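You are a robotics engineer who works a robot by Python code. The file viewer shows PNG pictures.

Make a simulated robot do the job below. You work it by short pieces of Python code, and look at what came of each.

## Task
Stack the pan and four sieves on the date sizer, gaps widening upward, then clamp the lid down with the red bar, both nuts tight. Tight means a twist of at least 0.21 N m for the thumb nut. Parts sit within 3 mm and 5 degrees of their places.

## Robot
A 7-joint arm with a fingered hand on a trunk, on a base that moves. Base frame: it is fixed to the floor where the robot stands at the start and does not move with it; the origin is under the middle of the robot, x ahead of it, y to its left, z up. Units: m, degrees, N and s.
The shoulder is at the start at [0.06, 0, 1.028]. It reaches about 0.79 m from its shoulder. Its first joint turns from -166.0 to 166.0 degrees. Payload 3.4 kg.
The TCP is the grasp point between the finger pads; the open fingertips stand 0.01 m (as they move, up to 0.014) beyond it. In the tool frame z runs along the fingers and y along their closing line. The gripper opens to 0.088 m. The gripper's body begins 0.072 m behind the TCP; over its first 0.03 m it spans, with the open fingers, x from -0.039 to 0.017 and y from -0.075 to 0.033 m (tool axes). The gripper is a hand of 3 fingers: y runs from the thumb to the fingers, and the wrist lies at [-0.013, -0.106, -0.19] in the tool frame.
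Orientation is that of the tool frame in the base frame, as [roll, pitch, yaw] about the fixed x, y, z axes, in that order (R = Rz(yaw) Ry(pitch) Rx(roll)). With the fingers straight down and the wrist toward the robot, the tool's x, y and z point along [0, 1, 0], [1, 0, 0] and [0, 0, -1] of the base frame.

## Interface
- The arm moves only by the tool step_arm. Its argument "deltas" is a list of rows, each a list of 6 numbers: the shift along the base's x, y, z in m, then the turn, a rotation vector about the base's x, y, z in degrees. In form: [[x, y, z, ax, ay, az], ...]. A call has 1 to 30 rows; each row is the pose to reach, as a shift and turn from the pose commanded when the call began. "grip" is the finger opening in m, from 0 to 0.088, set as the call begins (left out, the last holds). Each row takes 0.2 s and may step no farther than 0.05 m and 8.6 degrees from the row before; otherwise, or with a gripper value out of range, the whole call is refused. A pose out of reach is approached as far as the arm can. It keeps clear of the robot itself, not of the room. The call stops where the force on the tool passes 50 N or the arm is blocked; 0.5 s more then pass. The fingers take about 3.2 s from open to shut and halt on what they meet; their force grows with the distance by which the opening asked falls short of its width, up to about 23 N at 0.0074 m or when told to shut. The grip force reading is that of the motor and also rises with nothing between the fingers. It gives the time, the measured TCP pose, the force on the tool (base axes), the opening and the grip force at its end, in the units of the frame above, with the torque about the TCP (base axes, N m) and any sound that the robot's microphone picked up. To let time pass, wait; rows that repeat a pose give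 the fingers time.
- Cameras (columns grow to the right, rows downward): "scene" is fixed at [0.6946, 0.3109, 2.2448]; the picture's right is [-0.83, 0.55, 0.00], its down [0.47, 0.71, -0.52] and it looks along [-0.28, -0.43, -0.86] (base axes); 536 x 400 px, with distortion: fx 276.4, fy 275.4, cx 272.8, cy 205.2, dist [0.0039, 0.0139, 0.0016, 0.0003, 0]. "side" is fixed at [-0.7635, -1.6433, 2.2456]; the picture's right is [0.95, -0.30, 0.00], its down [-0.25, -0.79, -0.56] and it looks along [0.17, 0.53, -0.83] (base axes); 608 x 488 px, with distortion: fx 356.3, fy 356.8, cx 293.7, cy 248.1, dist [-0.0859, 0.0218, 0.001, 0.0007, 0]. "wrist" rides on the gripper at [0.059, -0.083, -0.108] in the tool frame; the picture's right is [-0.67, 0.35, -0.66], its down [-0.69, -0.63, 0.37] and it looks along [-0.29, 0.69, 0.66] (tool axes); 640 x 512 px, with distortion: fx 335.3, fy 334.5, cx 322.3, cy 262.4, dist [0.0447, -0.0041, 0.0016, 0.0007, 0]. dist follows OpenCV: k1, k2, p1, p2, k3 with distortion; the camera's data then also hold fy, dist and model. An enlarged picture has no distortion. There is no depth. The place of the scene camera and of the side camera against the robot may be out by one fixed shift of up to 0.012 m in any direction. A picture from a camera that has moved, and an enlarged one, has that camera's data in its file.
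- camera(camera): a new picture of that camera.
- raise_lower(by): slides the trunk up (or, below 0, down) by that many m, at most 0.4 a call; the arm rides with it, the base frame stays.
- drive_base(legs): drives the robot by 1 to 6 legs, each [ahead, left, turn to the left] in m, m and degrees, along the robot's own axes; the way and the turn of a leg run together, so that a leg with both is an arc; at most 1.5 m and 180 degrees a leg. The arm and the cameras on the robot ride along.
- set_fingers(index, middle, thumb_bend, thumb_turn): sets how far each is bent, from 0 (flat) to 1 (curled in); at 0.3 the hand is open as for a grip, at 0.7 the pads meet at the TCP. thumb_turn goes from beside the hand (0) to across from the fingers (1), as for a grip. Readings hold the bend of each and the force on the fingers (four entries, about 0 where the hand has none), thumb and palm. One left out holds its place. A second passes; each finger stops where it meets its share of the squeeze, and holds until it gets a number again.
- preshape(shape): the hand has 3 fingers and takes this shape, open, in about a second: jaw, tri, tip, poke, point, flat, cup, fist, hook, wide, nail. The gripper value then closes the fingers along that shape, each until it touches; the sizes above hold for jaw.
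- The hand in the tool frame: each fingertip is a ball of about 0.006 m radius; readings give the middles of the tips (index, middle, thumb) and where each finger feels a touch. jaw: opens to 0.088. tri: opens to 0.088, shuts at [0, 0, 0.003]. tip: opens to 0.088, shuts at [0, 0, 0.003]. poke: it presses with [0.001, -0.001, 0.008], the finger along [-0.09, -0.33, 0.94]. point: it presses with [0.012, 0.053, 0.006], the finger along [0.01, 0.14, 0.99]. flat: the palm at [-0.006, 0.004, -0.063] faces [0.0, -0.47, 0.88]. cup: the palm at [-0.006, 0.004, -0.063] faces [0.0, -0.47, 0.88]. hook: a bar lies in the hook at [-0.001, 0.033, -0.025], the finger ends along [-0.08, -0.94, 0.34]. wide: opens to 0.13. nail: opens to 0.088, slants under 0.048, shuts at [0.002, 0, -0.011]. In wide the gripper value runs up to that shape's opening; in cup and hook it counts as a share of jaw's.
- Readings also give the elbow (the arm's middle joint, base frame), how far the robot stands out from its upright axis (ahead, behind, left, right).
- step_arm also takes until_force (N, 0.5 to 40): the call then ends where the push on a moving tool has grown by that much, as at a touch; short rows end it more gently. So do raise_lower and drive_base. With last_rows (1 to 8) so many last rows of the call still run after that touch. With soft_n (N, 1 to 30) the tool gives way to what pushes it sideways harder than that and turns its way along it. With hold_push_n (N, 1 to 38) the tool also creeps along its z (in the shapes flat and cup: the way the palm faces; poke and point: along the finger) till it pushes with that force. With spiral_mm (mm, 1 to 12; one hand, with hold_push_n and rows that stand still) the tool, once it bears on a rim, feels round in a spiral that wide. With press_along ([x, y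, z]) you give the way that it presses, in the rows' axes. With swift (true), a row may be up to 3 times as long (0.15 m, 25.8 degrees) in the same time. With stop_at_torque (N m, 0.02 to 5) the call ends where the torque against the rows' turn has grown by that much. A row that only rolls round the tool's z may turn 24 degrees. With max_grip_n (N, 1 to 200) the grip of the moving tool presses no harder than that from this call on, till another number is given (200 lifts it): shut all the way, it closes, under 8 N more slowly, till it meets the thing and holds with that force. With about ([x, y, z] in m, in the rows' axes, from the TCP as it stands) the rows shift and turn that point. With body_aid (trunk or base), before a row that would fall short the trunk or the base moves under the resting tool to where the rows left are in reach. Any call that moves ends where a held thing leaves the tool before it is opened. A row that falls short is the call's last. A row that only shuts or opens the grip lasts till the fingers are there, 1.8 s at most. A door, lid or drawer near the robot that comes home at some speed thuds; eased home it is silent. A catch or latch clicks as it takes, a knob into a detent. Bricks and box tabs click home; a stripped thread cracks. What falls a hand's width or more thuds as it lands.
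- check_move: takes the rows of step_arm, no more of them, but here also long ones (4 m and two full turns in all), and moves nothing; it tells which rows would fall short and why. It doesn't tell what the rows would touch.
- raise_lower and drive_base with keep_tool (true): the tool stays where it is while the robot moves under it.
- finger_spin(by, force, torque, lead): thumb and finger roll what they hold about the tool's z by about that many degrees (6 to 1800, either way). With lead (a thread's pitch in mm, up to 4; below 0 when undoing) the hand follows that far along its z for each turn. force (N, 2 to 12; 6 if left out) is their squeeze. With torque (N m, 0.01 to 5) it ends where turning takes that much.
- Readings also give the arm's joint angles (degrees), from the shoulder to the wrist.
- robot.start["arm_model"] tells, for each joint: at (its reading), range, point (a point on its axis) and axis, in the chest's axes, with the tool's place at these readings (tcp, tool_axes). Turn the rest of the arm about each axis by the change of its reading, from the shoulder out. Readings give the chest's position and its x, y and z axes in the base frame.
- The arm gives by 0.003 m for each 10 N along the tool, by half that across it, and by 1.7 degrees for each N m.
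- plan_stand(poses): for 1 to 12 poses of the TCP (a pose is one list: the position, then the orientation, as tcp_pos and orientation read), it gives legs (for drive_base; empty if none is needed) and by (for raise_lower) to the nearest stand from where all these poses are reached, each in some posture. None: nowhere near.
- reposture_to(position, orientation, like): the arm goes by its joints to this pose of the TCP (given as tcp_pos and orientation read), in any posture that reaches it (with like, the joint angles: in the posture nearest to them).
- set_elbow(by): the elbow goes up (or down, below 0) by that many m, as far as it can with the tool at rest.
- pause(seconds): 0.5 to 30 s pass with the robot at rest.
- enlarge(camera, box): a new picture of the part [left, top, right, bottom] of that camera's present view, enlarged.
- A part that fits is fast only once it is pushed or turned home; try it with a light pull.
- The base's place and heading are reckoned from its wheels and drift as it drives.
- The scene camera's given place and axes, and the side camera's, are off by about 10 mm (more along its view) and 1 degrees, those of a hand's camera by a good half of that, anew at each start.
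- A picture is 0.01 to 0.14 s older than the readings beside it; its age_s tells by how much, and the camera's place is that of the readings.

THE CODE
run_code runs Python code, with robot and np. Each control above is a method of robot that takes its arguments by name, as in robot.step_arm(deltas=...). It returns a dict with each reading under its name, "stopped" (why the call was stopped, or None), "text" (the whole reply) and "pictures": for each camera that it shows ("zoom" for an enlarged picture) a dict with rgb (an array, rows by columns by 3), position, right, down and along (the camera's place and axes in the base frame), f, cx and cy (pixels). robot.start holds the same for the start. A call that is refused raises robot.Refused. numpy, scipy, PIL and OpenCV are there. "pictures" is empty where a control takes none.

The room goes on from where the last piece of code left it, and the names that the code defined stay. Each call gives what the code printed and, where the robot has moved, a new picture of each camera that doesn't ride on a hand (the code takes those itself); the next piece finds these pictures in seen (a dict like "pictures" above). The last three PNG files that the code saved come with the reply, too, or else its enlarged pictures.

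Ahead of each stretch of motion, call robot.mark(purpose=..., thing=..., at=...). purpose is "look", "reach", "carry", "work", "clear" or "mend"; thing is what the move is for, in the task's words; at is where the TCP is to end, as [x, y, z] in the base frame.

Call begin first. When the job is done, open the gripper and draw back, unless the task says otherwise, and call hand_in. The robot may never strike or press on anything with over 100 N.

Request:
begin()

```text
The code runs in /workdir/runs/start0.
t: 0.0
tcp_pos: [0.21, -0.2369, 1.2284]
orientation: [179.8, -0.1, 90.1]
ft_force: [0.5, 0.0, -0.7]
torque: [-0.03, -0.05, 0.02]
finger_gap: 0.0874
gripper_force: 0.1
shape: jaw
bend: [0.3, 0.3, 0.3, 0.97]
finger forces: [0.1, 0.0, 0.0, 0.1, 0.0, 0.0]
fingertips: [[0.0048, 0.0489, 0.0014], [-0.0089, 0.0499, 0.0024], [-0.0007, -0.0494, 0.0016]]
joint angles: [3.8, -28.1, -46.0, 86.0, 8.0, 89.5, -48.9]
elbow: [-0.0418, -0.019, 1.2697]
trunk travel left (down, up): [-0.501, 0.089]
robot x, y, heading: [0.0023, 0.0032, 0.1]
stands out: [0.273, 0.245, 0.237, 0.298]
chest position: [-0.001, 0.0006, 1.028]
chest axes: [[1.0, 0.0, 0.001], [0.0, 1.0, -0.0002], [-0.001, 0.0002, 1.0]]
at 0 s; pictures: scene, side
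```

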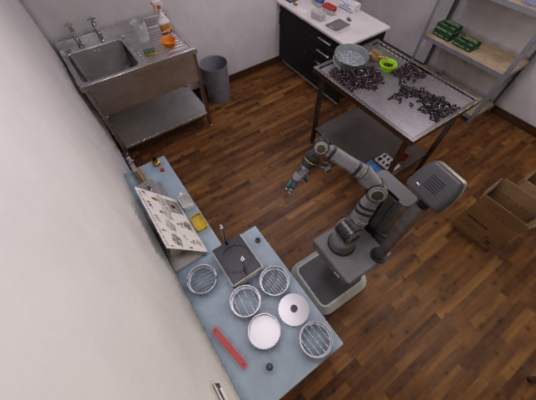

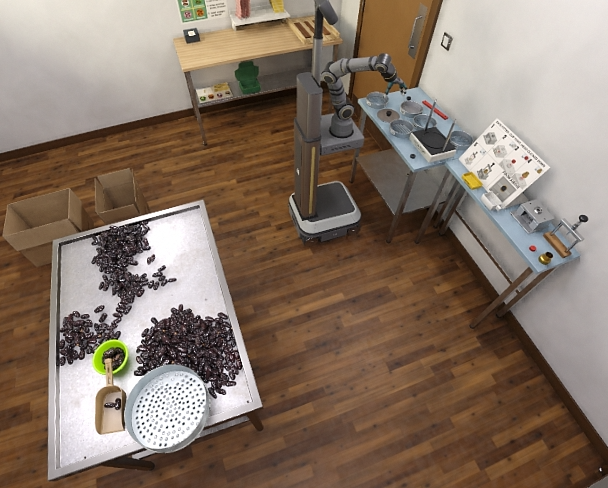

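```python
import cv2, json, os
from PIL import Image
print(robot.start.keys())
print(robot.start['arm_model'])
for k,v in robot.start['pictures'].items():
    print(k,{a:(b if a!='rgb' else b.shape) for a,b in v.items()})
r=robot.enlarge(camera='scene',box=[170,210,350,390])
print({a:(b if a!='rgb' else b.shape) for a,b in r['pictures']['zoom'].items()})
z1=r['pictures']['zoom']
r=robot.enlarge(camera='side',box=[350,70,490,180])
z2=r['pictures']['zoom']
r=robot.enlarge(camera='side',box=[450,110,570,220])
z3=r['pictures']['zoom']
print(r['text'])
```

```text
dict_keys(['stopped', 'text', 't', 'tcp_pos', 'orientation', 'ft_force', 'torque', 'finger_gap', 'gripper_force', 'shape', 'bend', 'finger forces', 'fingertips', 'joint angles', 'elbow', 'trunk travel left (down, up)', 'robot x, y, heading', 'stands out', 'chest position', 'chest axes', 'pictures', 'arm_model'])
{'at': [3.78, -28.07, -45.96, 86.0, 7.96, 89.45, -48.92], 'range': [[-164.0, 164.0], [-84.0, 118.0], [-147.0, 147.0], [2.0, 147.0], [-164.0, 164.0], [-115.0, 115.0], [-172.0, 172.0]], 'point': [[0.0609, -0.0002, -0.1532], [0.061, -0.0002, 0.0003], [0.0244, 0.0022, 0.0693], [-0.0416, -0.0182, 0.2413], [-0.0062, -0.0902, 0.3092], [0.1059, -0.2494, 0.391], [0.148, -0.2494, 0.335]], 'axis': [[-0.001, 0.0002, -1.0], [0.0659, 0.9978, 0.0001], [-0.4687, 0.0308, 0.8828], [0.6791, 0.6518, 0.3378], [0.5309, -0.7538, 0.3872], [0.6023, 0.6571, 0.4533], [0.6011, 0.0003, -0.7992]], 'slides': [False, False, False, False, False, False, False], 'tcp': [0.2117, -0.2367, 0.2011], 'tool_axes': [[-0.0001, 1.0, 0.0002], [1.0, 0.0001, -0.0009], [-0.0009, 0.0002, -1.0]]}
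scene {'position': array([0.6946, 0.3109, 2.2448]), 'right': array([-0.834 ,  0.5517,  0.    ]), 'down': array([ 0.4728,  0.7147, -0.5154]), 'along': array([-0.2843, -0.4298, -0.857 ]), 'f': 276.4, 'cx': 272.8, 'cy': 205.2, 'fy': 275.4, 'dist': array([0.0039, 0.0139, 0.0016, 0.0003, 0.    ]), 'model': 'radial', 'age_s': 0.042, 'rgb': (400, 536, 3)}
wrist {'position': array([ 0.1257, -0.1775,  1.335 ]), 'right': array([ 0.3459, -0.6697,  0.6572]), 'down': array([-0.6289, -0.6853, -0.3674]), 'along': array([ 0.6963, -0.2862, -0.6582]), 'f': 335.3, 'cx': 322.3, 'cy': 262.4, 'fy': 334.5, 'dist': array([ 0.0447, -0.0041,  0.0016,  0.0007,  0.    ]), 'model': 'radial', 'age_s': 0.031, 'rgb': (512, 640, 3)}
side {'position': array([-0.7635, -1.6433,  2.2456]), 'right': array([ 0.9543, -0.2988,  0.    ]), 'down': array([-0.2475, -0.7905, -0.5602]), 'along': array([ 0.1674,  0.5346, -0.8284]), 'f': 356.3, 'cx': 293.7, 'cy': 248.1, 'fy': 356.8, 'dist': array([-0.0859,  0.0218,  0.001 ,  0.0007,  0.    ]), 'model': 'radial', 'age_s': 0.03, 'rgb': (488, 608, 3)}
{'position': array([0.6946, 0.3109, 2.2448]), 'right': array([-0.834 ,  0.5517,  0.    ]), 'down': array([ 0.4728,  0.7147, -0.5154]), 'along': array([-0.2843, -0.4298, -0.857 ]), 'f': 609.8, 'cx': 296.1, 'cy': -10.6, 'age_s': 0.042, 'rgb': (396, 536, 3)}
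4.13 times; it has an f, cx and cy of its own
at 0 s; pictures: 002_zoom.png, 003_zoom.png, 004_zoom.png
```

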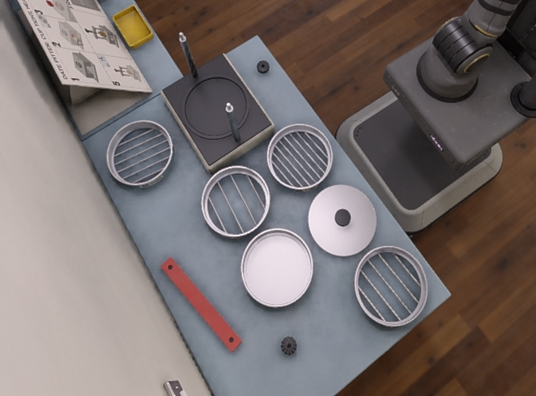

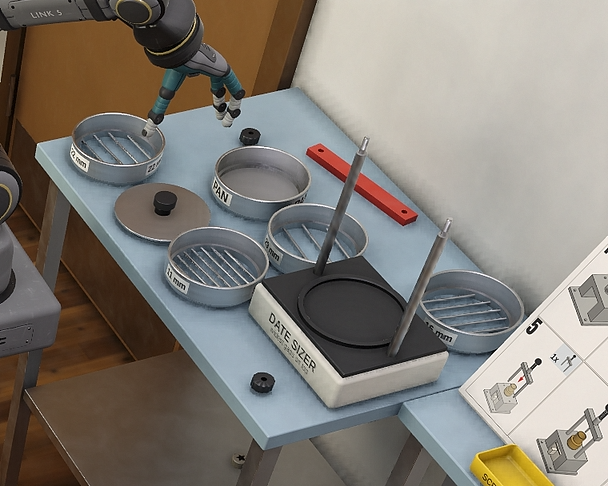

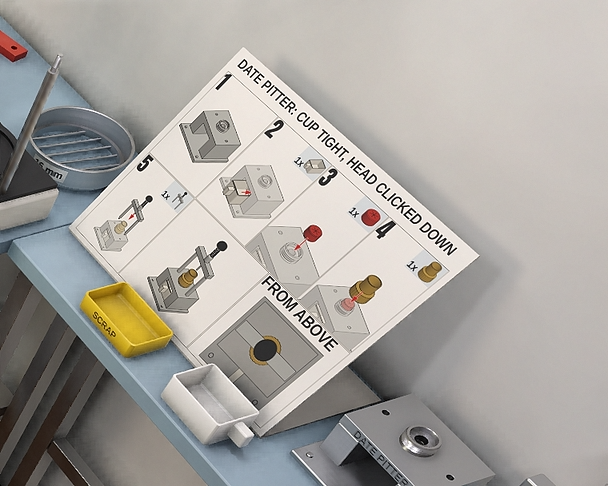

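```python
def zoom(cam,cx,cy,k=6):
    W,H={'scene':(536,400),'side':(608,488),'wrist':(640,512)}[cam]
    w,h=W/k/2,H/k/2
    return robot.enlarge(camera=cam,box=[cx-w,cy-h,cx+w,cy+h])['pictures']['zoom']
def save(p,name,s=1):
    im=p['rgb'] if isinstance(p,dict) else p
    im=Image.fromarray(np.asarray(im).astype(np.uint8))
    if s!=1: im=im.resize((int(im.width*s),int(im.height*s)),Image.BICUBIC)
    im.save(name)
sA=zoom('side',400,112); sB=zoom('side',435,135)
save(sA,'sA.png',2); save(sB,'sB.png',2)
save(robot.start['pictures']['wrist'],'w0.png',1.5)
```

```text
at 0 s; pictures: sA.png, sB.png, w0.png
```

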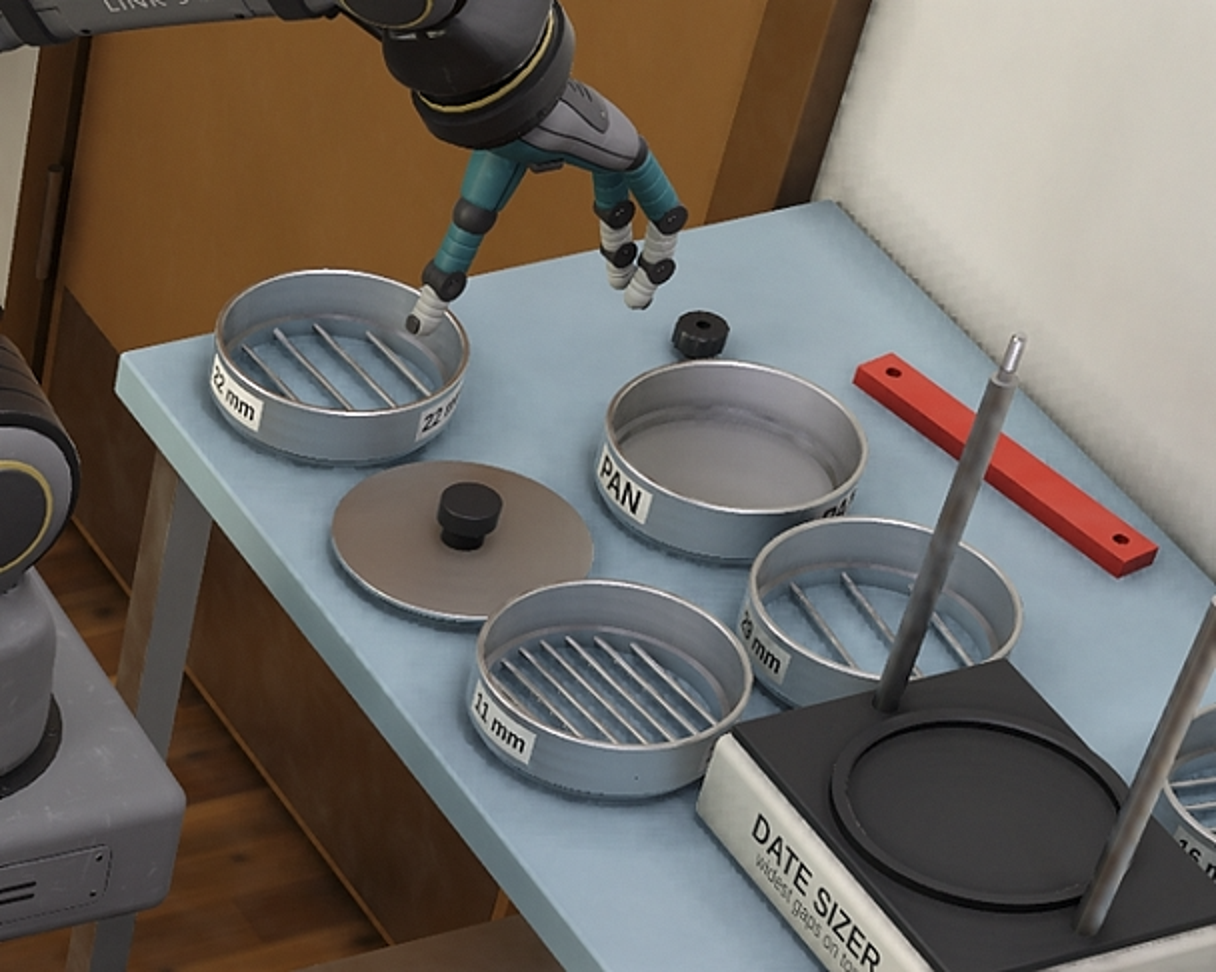

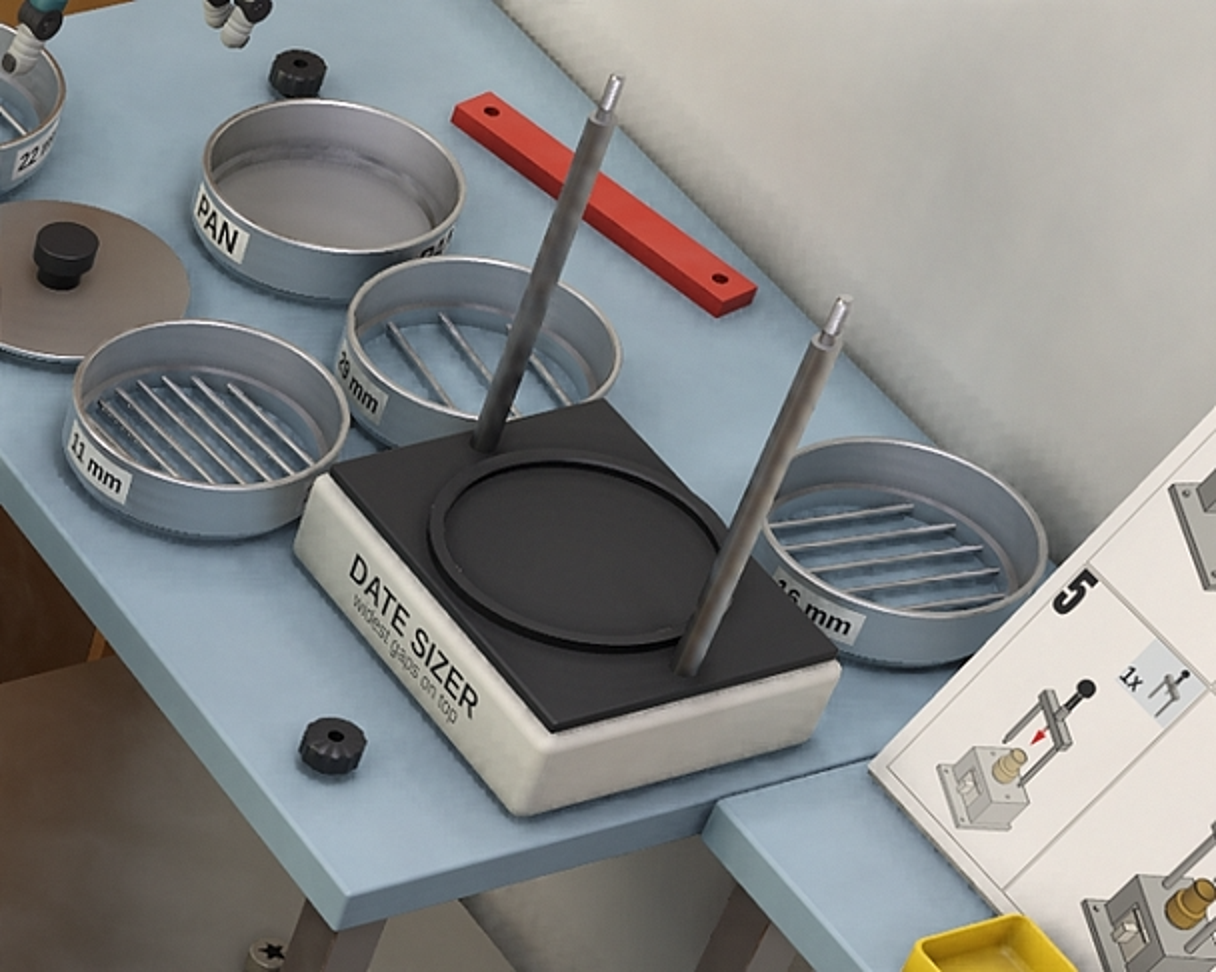

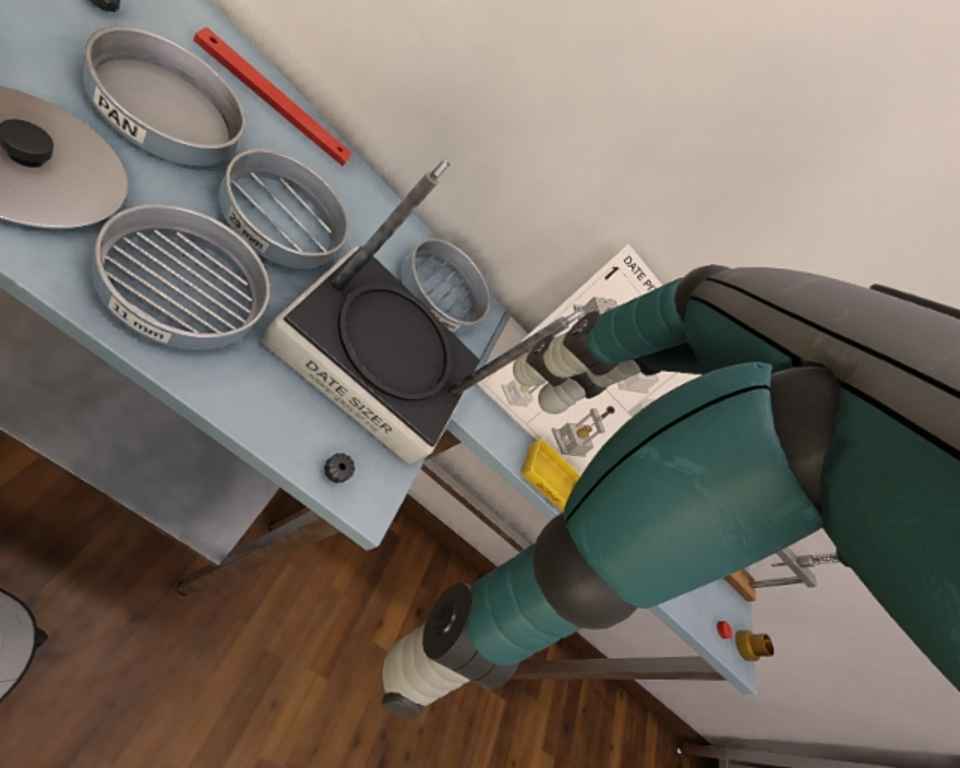

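```python
cA=zoom('scene',228,262); cB=zoom('scene',272,297); cC=zoom('scene',250,342); cD=zoom('scene',300,330)
save(cA,'cA.png',2); save(cB,'cB.png',2); save(cC,'cC.png',2)
for p in (sA,sB,cA,cB,cC): print(p['f'],p['cx'],p['cy'],p['rgb'].shape)
```

```text
1985.0 -305.7 1021.5 (486, 608, 3)
1993.3 -509.8 894.4 (486, 608, 3)
1640.1 533.5 -139.7 (396, 536, 3)
1644.1 272.8 -348.7 (396, 536, 3)
1654.5 404.0 -620.2 (396, 536, 3)
at 0 s; pictures: cA.png, cB.png, cC.png
```

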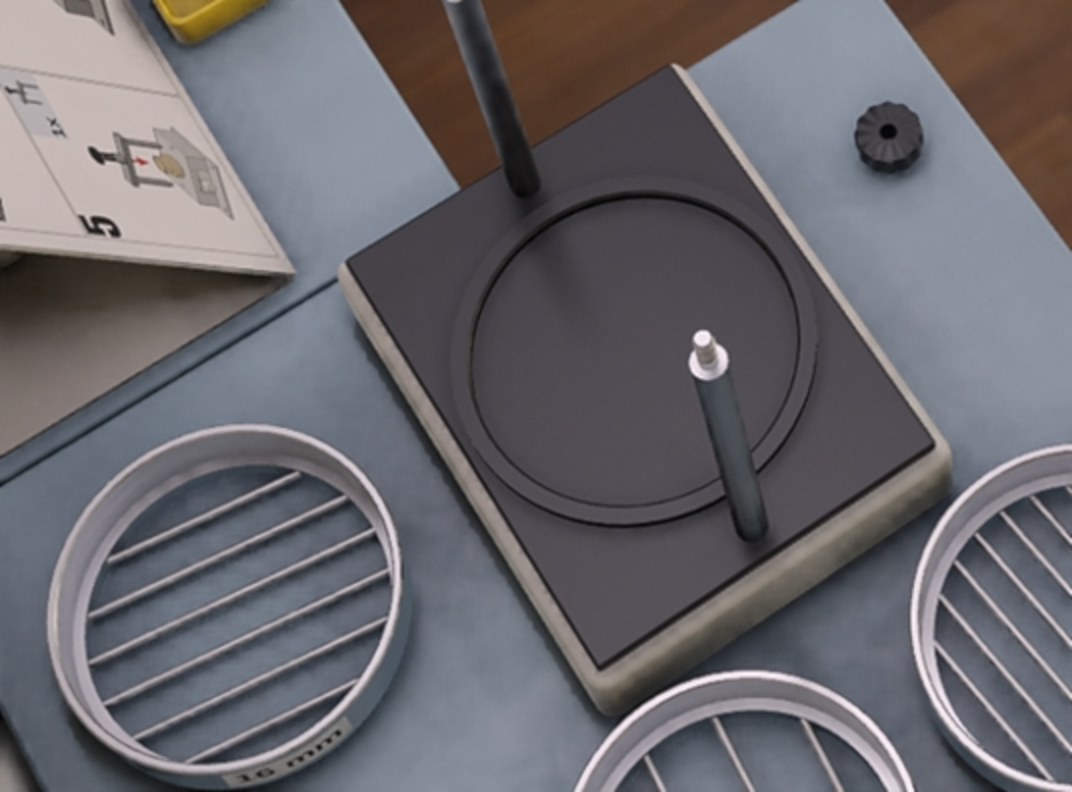

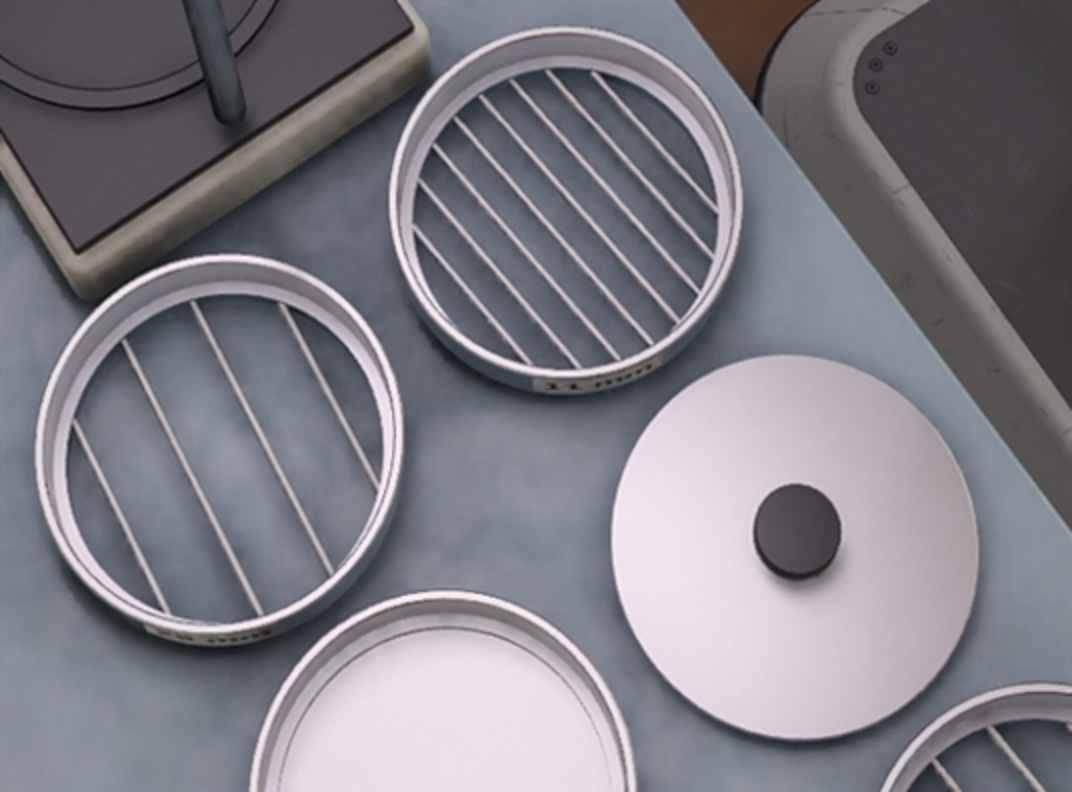

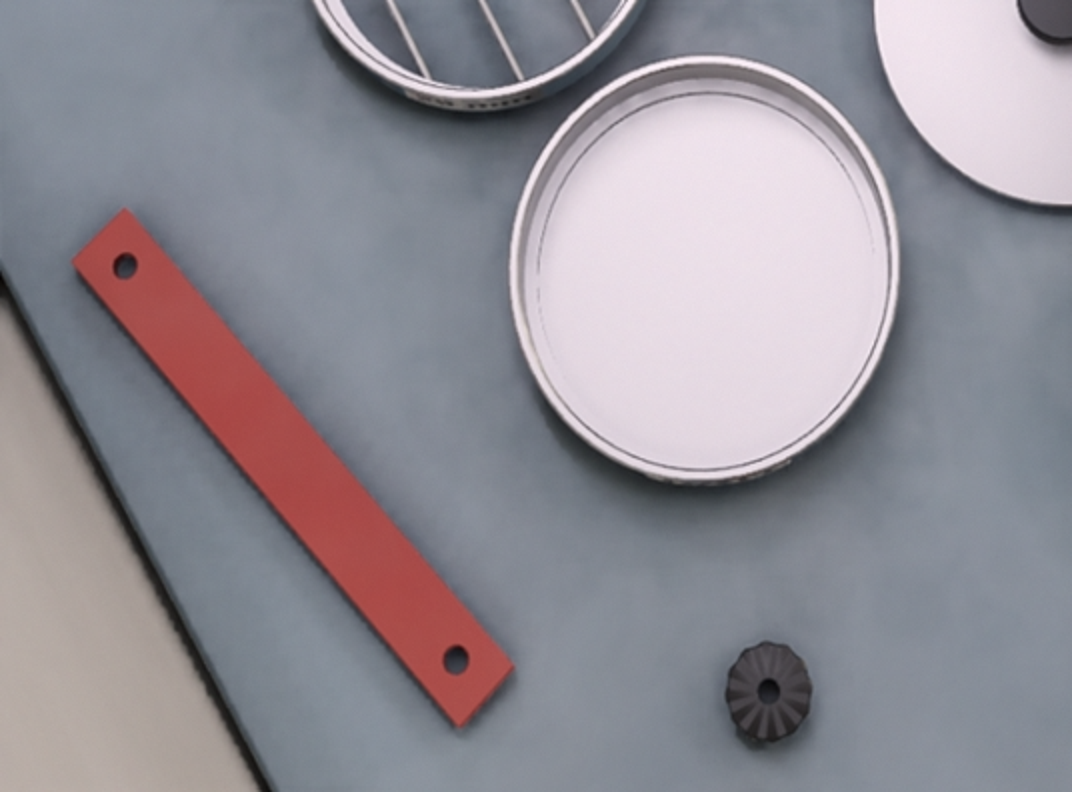

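```python
wA=zoom('wrist',280,215,2.6); wB=zoom('wrist',123,100,2.6)
save(wA,'wA.png',2); save(wB,'wB.png',2); save(cD,'cD.png',2)
for p in (wA,wB,cD): print(p['f'],p['cx'],p['cy'],p['rgb'].shape,p['position'])
```

```text
Traceback (most recent call last):
  File "code4", line 1, in <module>
    wA=zoom('wrist',280,215,2.6); wB=zoom('wrist',123,100,2.6)
                                     ~~~~^^^^^^^^^^^^^^^^^^^^^
  File "code2", line 4, in zoom
    return robot.enlarge(camera=cam,box=[cx-w,cy-h,cx+w,cy+h])['pictures']['zoom']
           ~~~~~~~~~~~~~^^^^^^^^^^^^^^^^^^^^^^^^^^^^^^^^^^^^^^
Refused: -0.07692307692306599 is not a number from 0 to 640
at 0 s; pictures: 011_zoom.png
```

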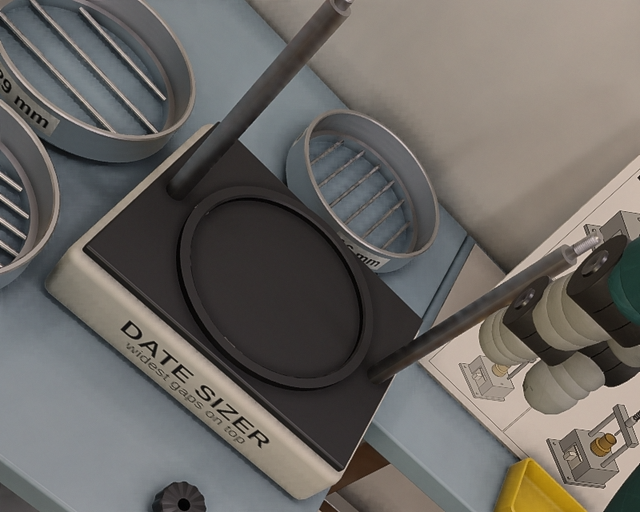

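```python
def zoom(cam,cx,cy,k=6):
    W,H={'scene':(536,400),'side':(608,488),'wrist':(640,512)}[cam]
    w,h=W/k/2,H/k/2
    cx=min(max(cx,w+.01),W-w-.01); cy=min(max(cy,h+.01),H-h-.01)
    return robot.enlarge(camera=cam,box=[cx-w,cy-h,cx+w,cy+h])['pictures']['zoom']
wA=zoom('wrist',285,215,2.2); wB=zoom('wrist',130,120,2.2)
cE=zoom('scene',235,250)
save(wA,'wA.png',2); save(wB,'wB.png',2); save(cE,'cE.png',2)
for p in (wA,wB,cD,cE): print(p['f'],p['cx'],p['cy'],p['rgb'].shape,p['position'])
```

```text
740.6 400.6 359.6 (512, 640, 3) [ 0.1257 -0.1775  1.335 ]
751.4 703.8 569.4 (512, 640, 3) [ 0.1257 -0.1775  1.335 ]
1650.4 105.8 -546.6 (396, 536, 3) [0.6946 0.3109 2.2448]
1638.0 491.8 -68.1 (396, 536, 3) [0.6946 0.3109 2.2448]
at 0 s; pictures: wA.png, wB.png, cE.png
```

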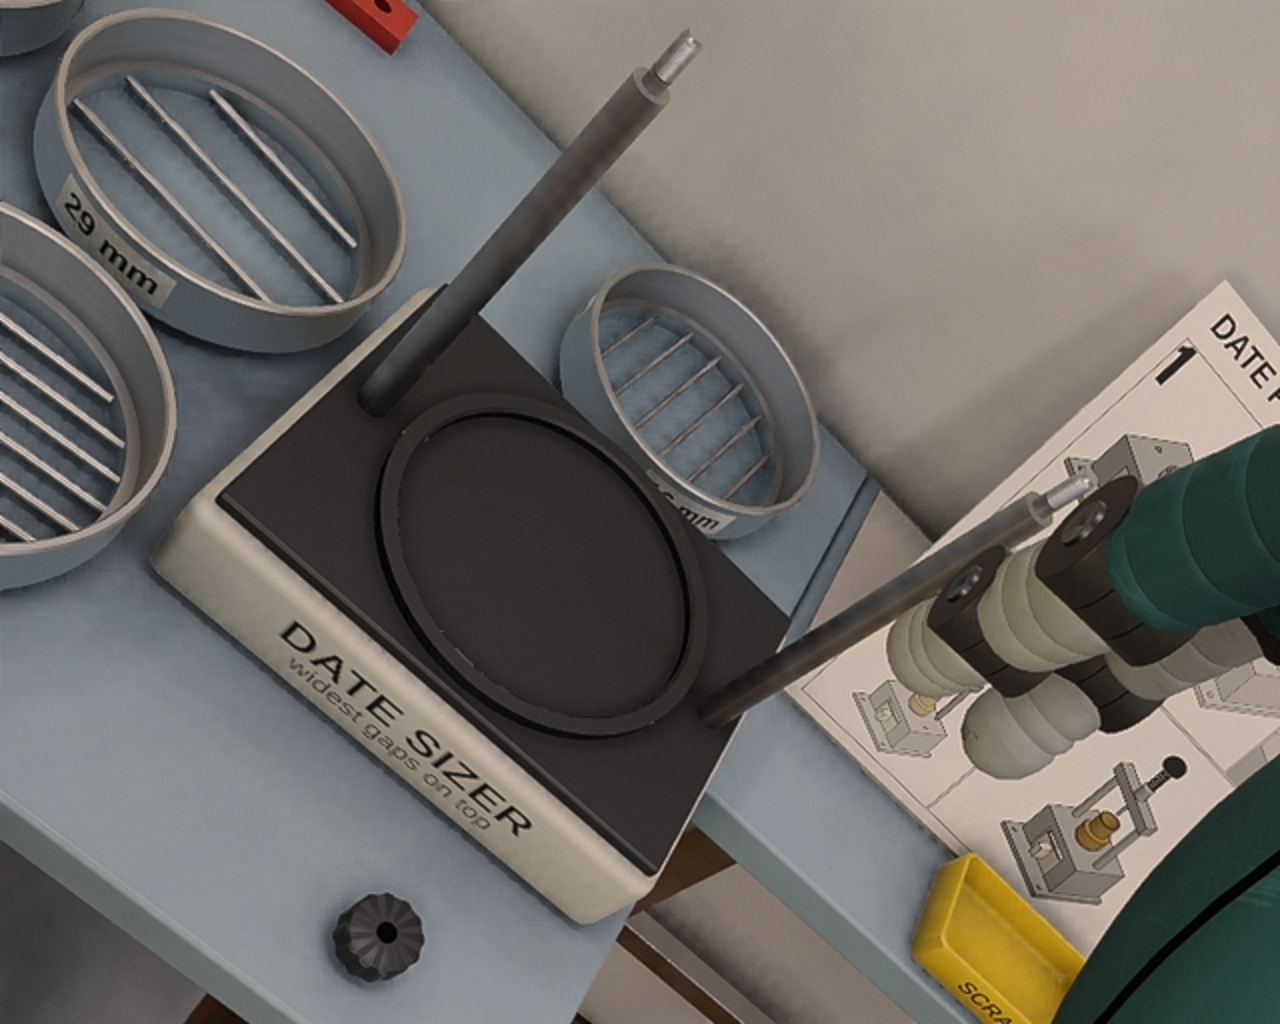

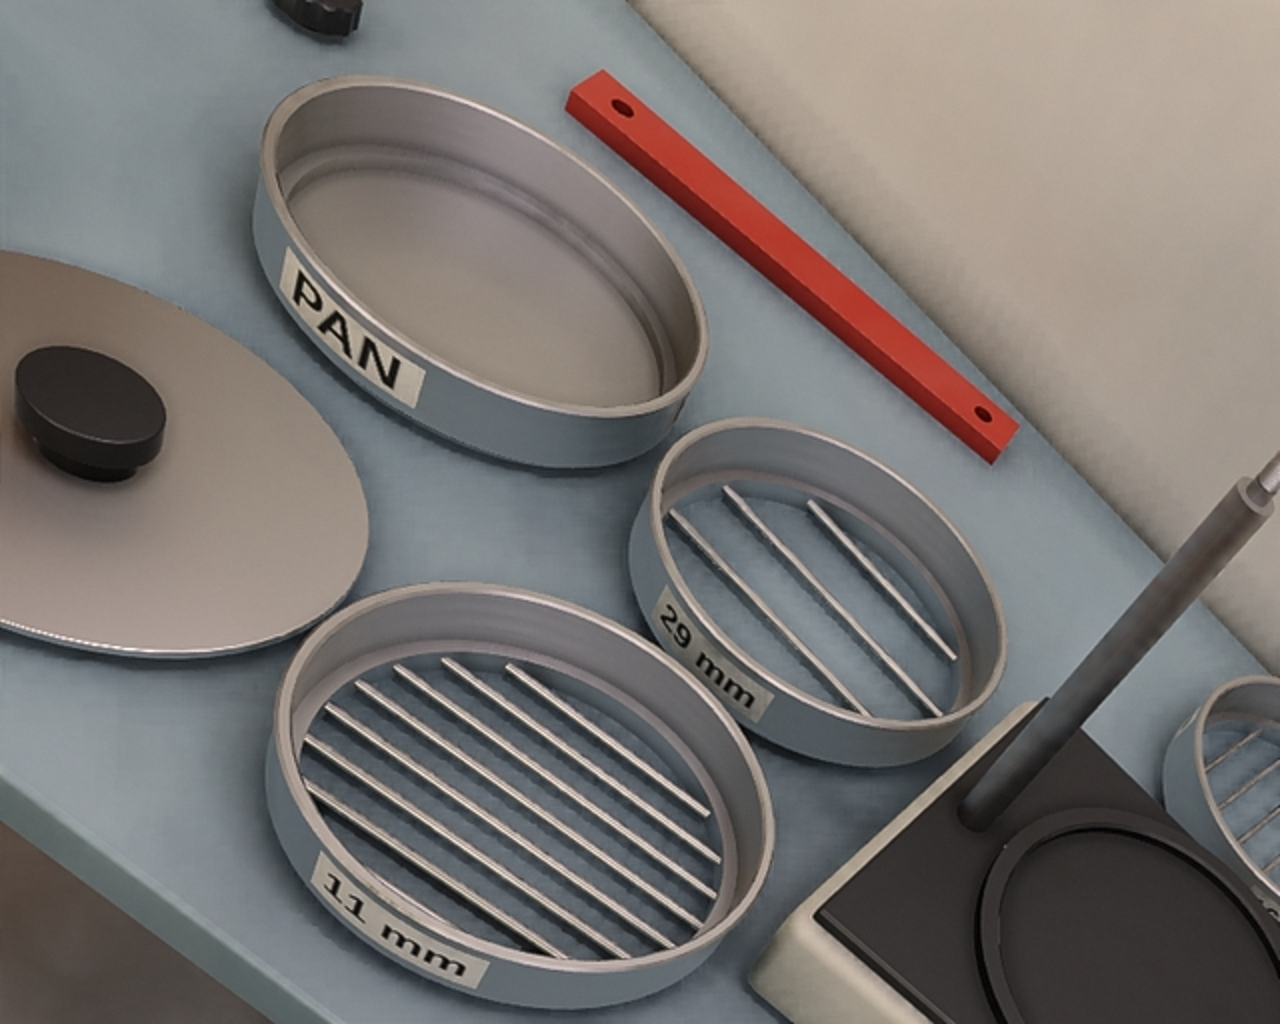

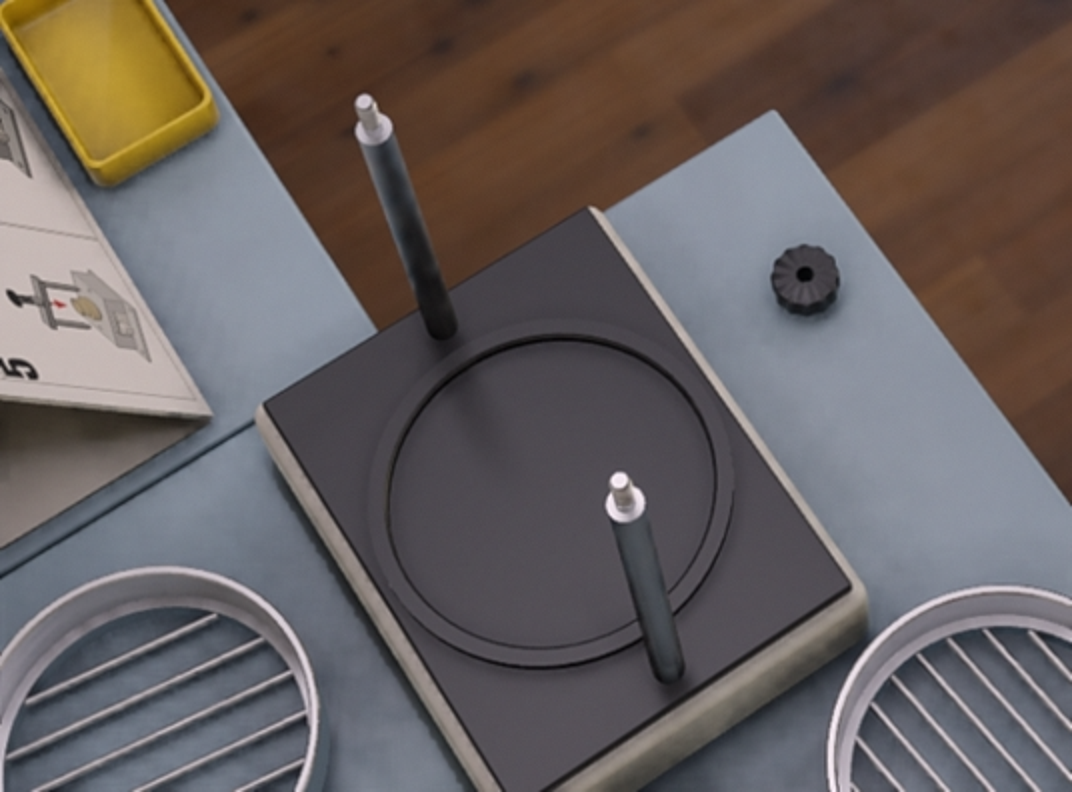

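```python
from scipy.spatial.transform import Rotation as Rot
from scipy.optimize import least_squares
np.set_printoptions(precision=4,suppress=True,linewidth=160)
def Rrpy(o): return Rot.from_euler('xyz',o,degrees=True).as_matrix()
def rpy(R): return Rot.from_matrix(R).as_euler('xyz',degrees=True)
last=robot.start
def tag(p,cam,r=None):
    p['cam']=cam
    if cam=='wrist':
        r=r or last
        p['tcp']=np.array(r['tcp_pos']); p['Rt']=Rrpy(r['orientation'])
    return p
for p in (sA,sB,z2): tag(p,'side')
for p in (cA,cB,cC,cD,cE,z1): tag(p,'scene')
for p in (wA,wB): tag(p,'wrist')
_zoom=zoom
def zoom(cam,cx,cy,k=6): return tag(_zoom(cam,cx,cy,k),cam)
CAL={'scene':np.zeros(6),'side':np.zeros(6),'wrist':np.zeros(6)}  # in camera axes: shift, rotvec
def campose(p,cal=None):
    cal=cal or CAL
    R=np.stack([p['right'],p['down'],p['along']],1).astype(float)
    U,_,Vt=np.linalg.svd(R); R=U@Vt
    c=cal[p['cam']]
    return np.array(p['position'])+R@c[:3], R@Rot.from_rotvec(c[3:6]).as_matrix()
def proj(p,X,cal=None):
    C,R=campose(p,cal); q=(np.atleast_2d(X)-C)@R
    x=q[:,0]/q[:,2]; y=q[:,1]/q[:,2]
    if 'dist' in p:
        k1,k2,p1,p2,k3=p['dist']; r2=x*x+y*y; d=1+k1*r2+k2*r2*r2+k3*r2**3
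        x,y=x*d+2*p1*x*y+p2*(r2+2*x*x), y*d+p1*(r2+2*y*y)+2*p2*x*y
    return np.stack([p['f']*x+p['cx'],p.get('fy',p['f'])*y+p['cy']],1)
def ray(p,uv,cal=None):
    C,R=campose(p,cal)
    if 'dist' in p:
        K=np.array([[p['f'],0,p['cx']],[0,p['fy'],p['cy']],[0,0,1]])
        x,y=cv2.undistortPoints(np.array([[uv]],float),K,np.array(p['dist'],float))[0,0]
    else: x,y=(uv[0]-p['cx'])/p['f'],(uv[1]-p['cy'])/p['f']
    d=R@np.array([x,y,1.]); return C,d/np.linalg.norm(d)
def onz(p,uv,z):
    C,d=ray(p,uv); return C+d*(z-C[2])/d[2]
def tri(obs):
    A=np.zeros((3,3));b=np.zeros(3)
    for p,uv in obs:
        C,d=ray(p,uv); M=np.eye(3)-np.outer(d,d); A+=M;b+=M@C
    return np.linalg.solve(A,b)
h=lambda u,v,s=2:np.array([(u+.5)/s-.5,(v+.5)/s-.5])
PT={'pLt':[(cE,h(619,480)),(sB,h(616,78)),(wA,h(692,40))],
'pRt':[(cE,h(364,101)),(sB,h(843,300)),(wA,h(1088,483))],
'pLs':[(cE,h(625,504)),(sB,h(602,118)),(wA,h(652,87))],
'pRs':[(cE,h(373,130)),(sB,h(826,342)),(wA,h(1040,509))],
'FL':[(cE,h(851,586)),(sB,h(331,466)),(wA,h(219,496))],
'FR':[(cE,h(588,206)),(sB,h(553,725)),(wA,h(655,872))],
'BR':[(cE,h(264,404)),(sB,h(838,651)),(wA,h(790,617))],
'BL':[(cA,h(598,667)),(sB,h(603,399)),(wA,h(445,285))],
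'nR':[(cE,h(805,274)),(sB,h(337,736)),(wA,h(387,932))],
'nL':[(cC,h(769,690)),(sB,h(302,64))],
'hL':[(cC,h(455,659)),(sB,h(491,111)),(wB,h(623,108))],
'hR':[(cC,h(125,266)),(sB,h(719,278)),(wB,h(983,414))],
'knob':[(cB,h(797,529)),(sA,h(471,499)),(wB,h(91,394))],
'tFR':[(cE,h(775,110)),(sB,h(347,897))]}
for k,o in PT.items():
    X=tri(o); print(k,X,[np.round(proj(p,X)[0]-uv,1) for p,uv in o])
# the hand in both fixed cameras
tips=np.array(last['tcp_pos'])+np.array(last['fingertips'])@Rrpy(last['orientation']).T
full={k:tag(v,k) for k,v in robot.start['pictures'].items()}
u=proj(full['scene'],tips).mean(0); cH=zoom('scene',*u)
u=proj(full['side'],tips).mean(0); sH=zoom('side',*u)
def draw(p,pts=(),lines=(),s=2,crop=None,name=None):
    im=cv2.resize(np.ascontiguousarray(p['rgb']).astype(np.uint8),None,fx=s,fy=s,interpolation=cv2.INTER_CUBIC)
    f=lambda X:((proj(p,X)+.5)*s-.5)
    for X in pts:
        u=f(X)[0]; cv2.drawMarker(im,(int(round(u[0])),int(round(u[1]))),(255,255,0),cv2.MARKER_CROSS,9,1)
    for L in lines:
        cv2.polylines(im,[np.round(f(L)*16).astype(np.int32)],False,(0,255,0),1,cv2.LINE_AA,4)
    if crop: im=im[crop[1]:crop[3],crop[0]:crop[2]]
    if name: Image.fromarray(im).save(name)
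    return im
draw(cH,tips,name='a.png');draw(sH,tips,name='b.png');draw(full['wrist'],tips,name='c.png');
```

```text
pLt [ 0.5711 -0.1358  1.0738] [array([-8.4, -7.3]), array([ 2.9, -7.1]), array([-16.8,   4.7])]
pRt [ 0.5754 -0.3316  1.0772] [array([ -8.7, -10.6]), array([ 1.5, -6.9]), array([-17.6,   2.4])]
pLs [ 0.572  -0.1355  1.051 ] [array([-9.2, -7.7]), array([ 2.8, -6.7]), array([-17.2,   3.6])]
pRs [ 0.5767 -0.3311  1.054 ] [array([ -9.6, -10.7]), array([ 1.6, -7.3]), array([-18. ,   2.8])]
FL [ 0.4883 -0.1237  0.8455] [array([-10.3,  -6. ]), array([ 1.6, -2.4]), array([-16.2,  -0.8])]
FR [ 0.493  -0.3489  0.8517] [array([-11. ,  -9.7]), array([ 1.1, -4.1]), array([-16.7,  -0. ])]
BR [ 0.6646 -0.3423  0.8538] [array([-10.7,  -9.1]), array([ 1.6, -6. ]), array([-13.7,   2.1])]
BL [ 0.6588 -0.1186  0.8493] [array([-9.5, -6.8]), array([ 2.4, -4.1]), array([-13. ,   0.7])]
nR [ 0.4183 -0.2819  0.8054] [array([-11.4,  -8.8]), array([ 0.3, -2.1]), array([-17.7,  -1.8])]
nL [0.6982 0.2849 0.7939] [array([-3.1, -0.2]), array([-1.9, -0.4])]
hL [0.7931 0.2071 0.7967] [array([-6.7, -4. ]), array([ 3.7, -4. ]), array([-10.7,   1.1])]
hR [0.834  0.0143 0.8004] [array([-7.6, -6.2]), array([ 3.7, -4.3]), array([-10.7,   0.8])]
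knob [0.4658 0.1411 0.8164] [array([-8.2, -1.4]), array([ 1.1, -2.1]), array([-15. ,  -0.4])]
tFR [ 0.3791 -0.3676  0.7772] [array([-6.6, -0.7]), array([-6.5, -1. ])]
at 0 s; pictures: a.png, b.png, c.png
```

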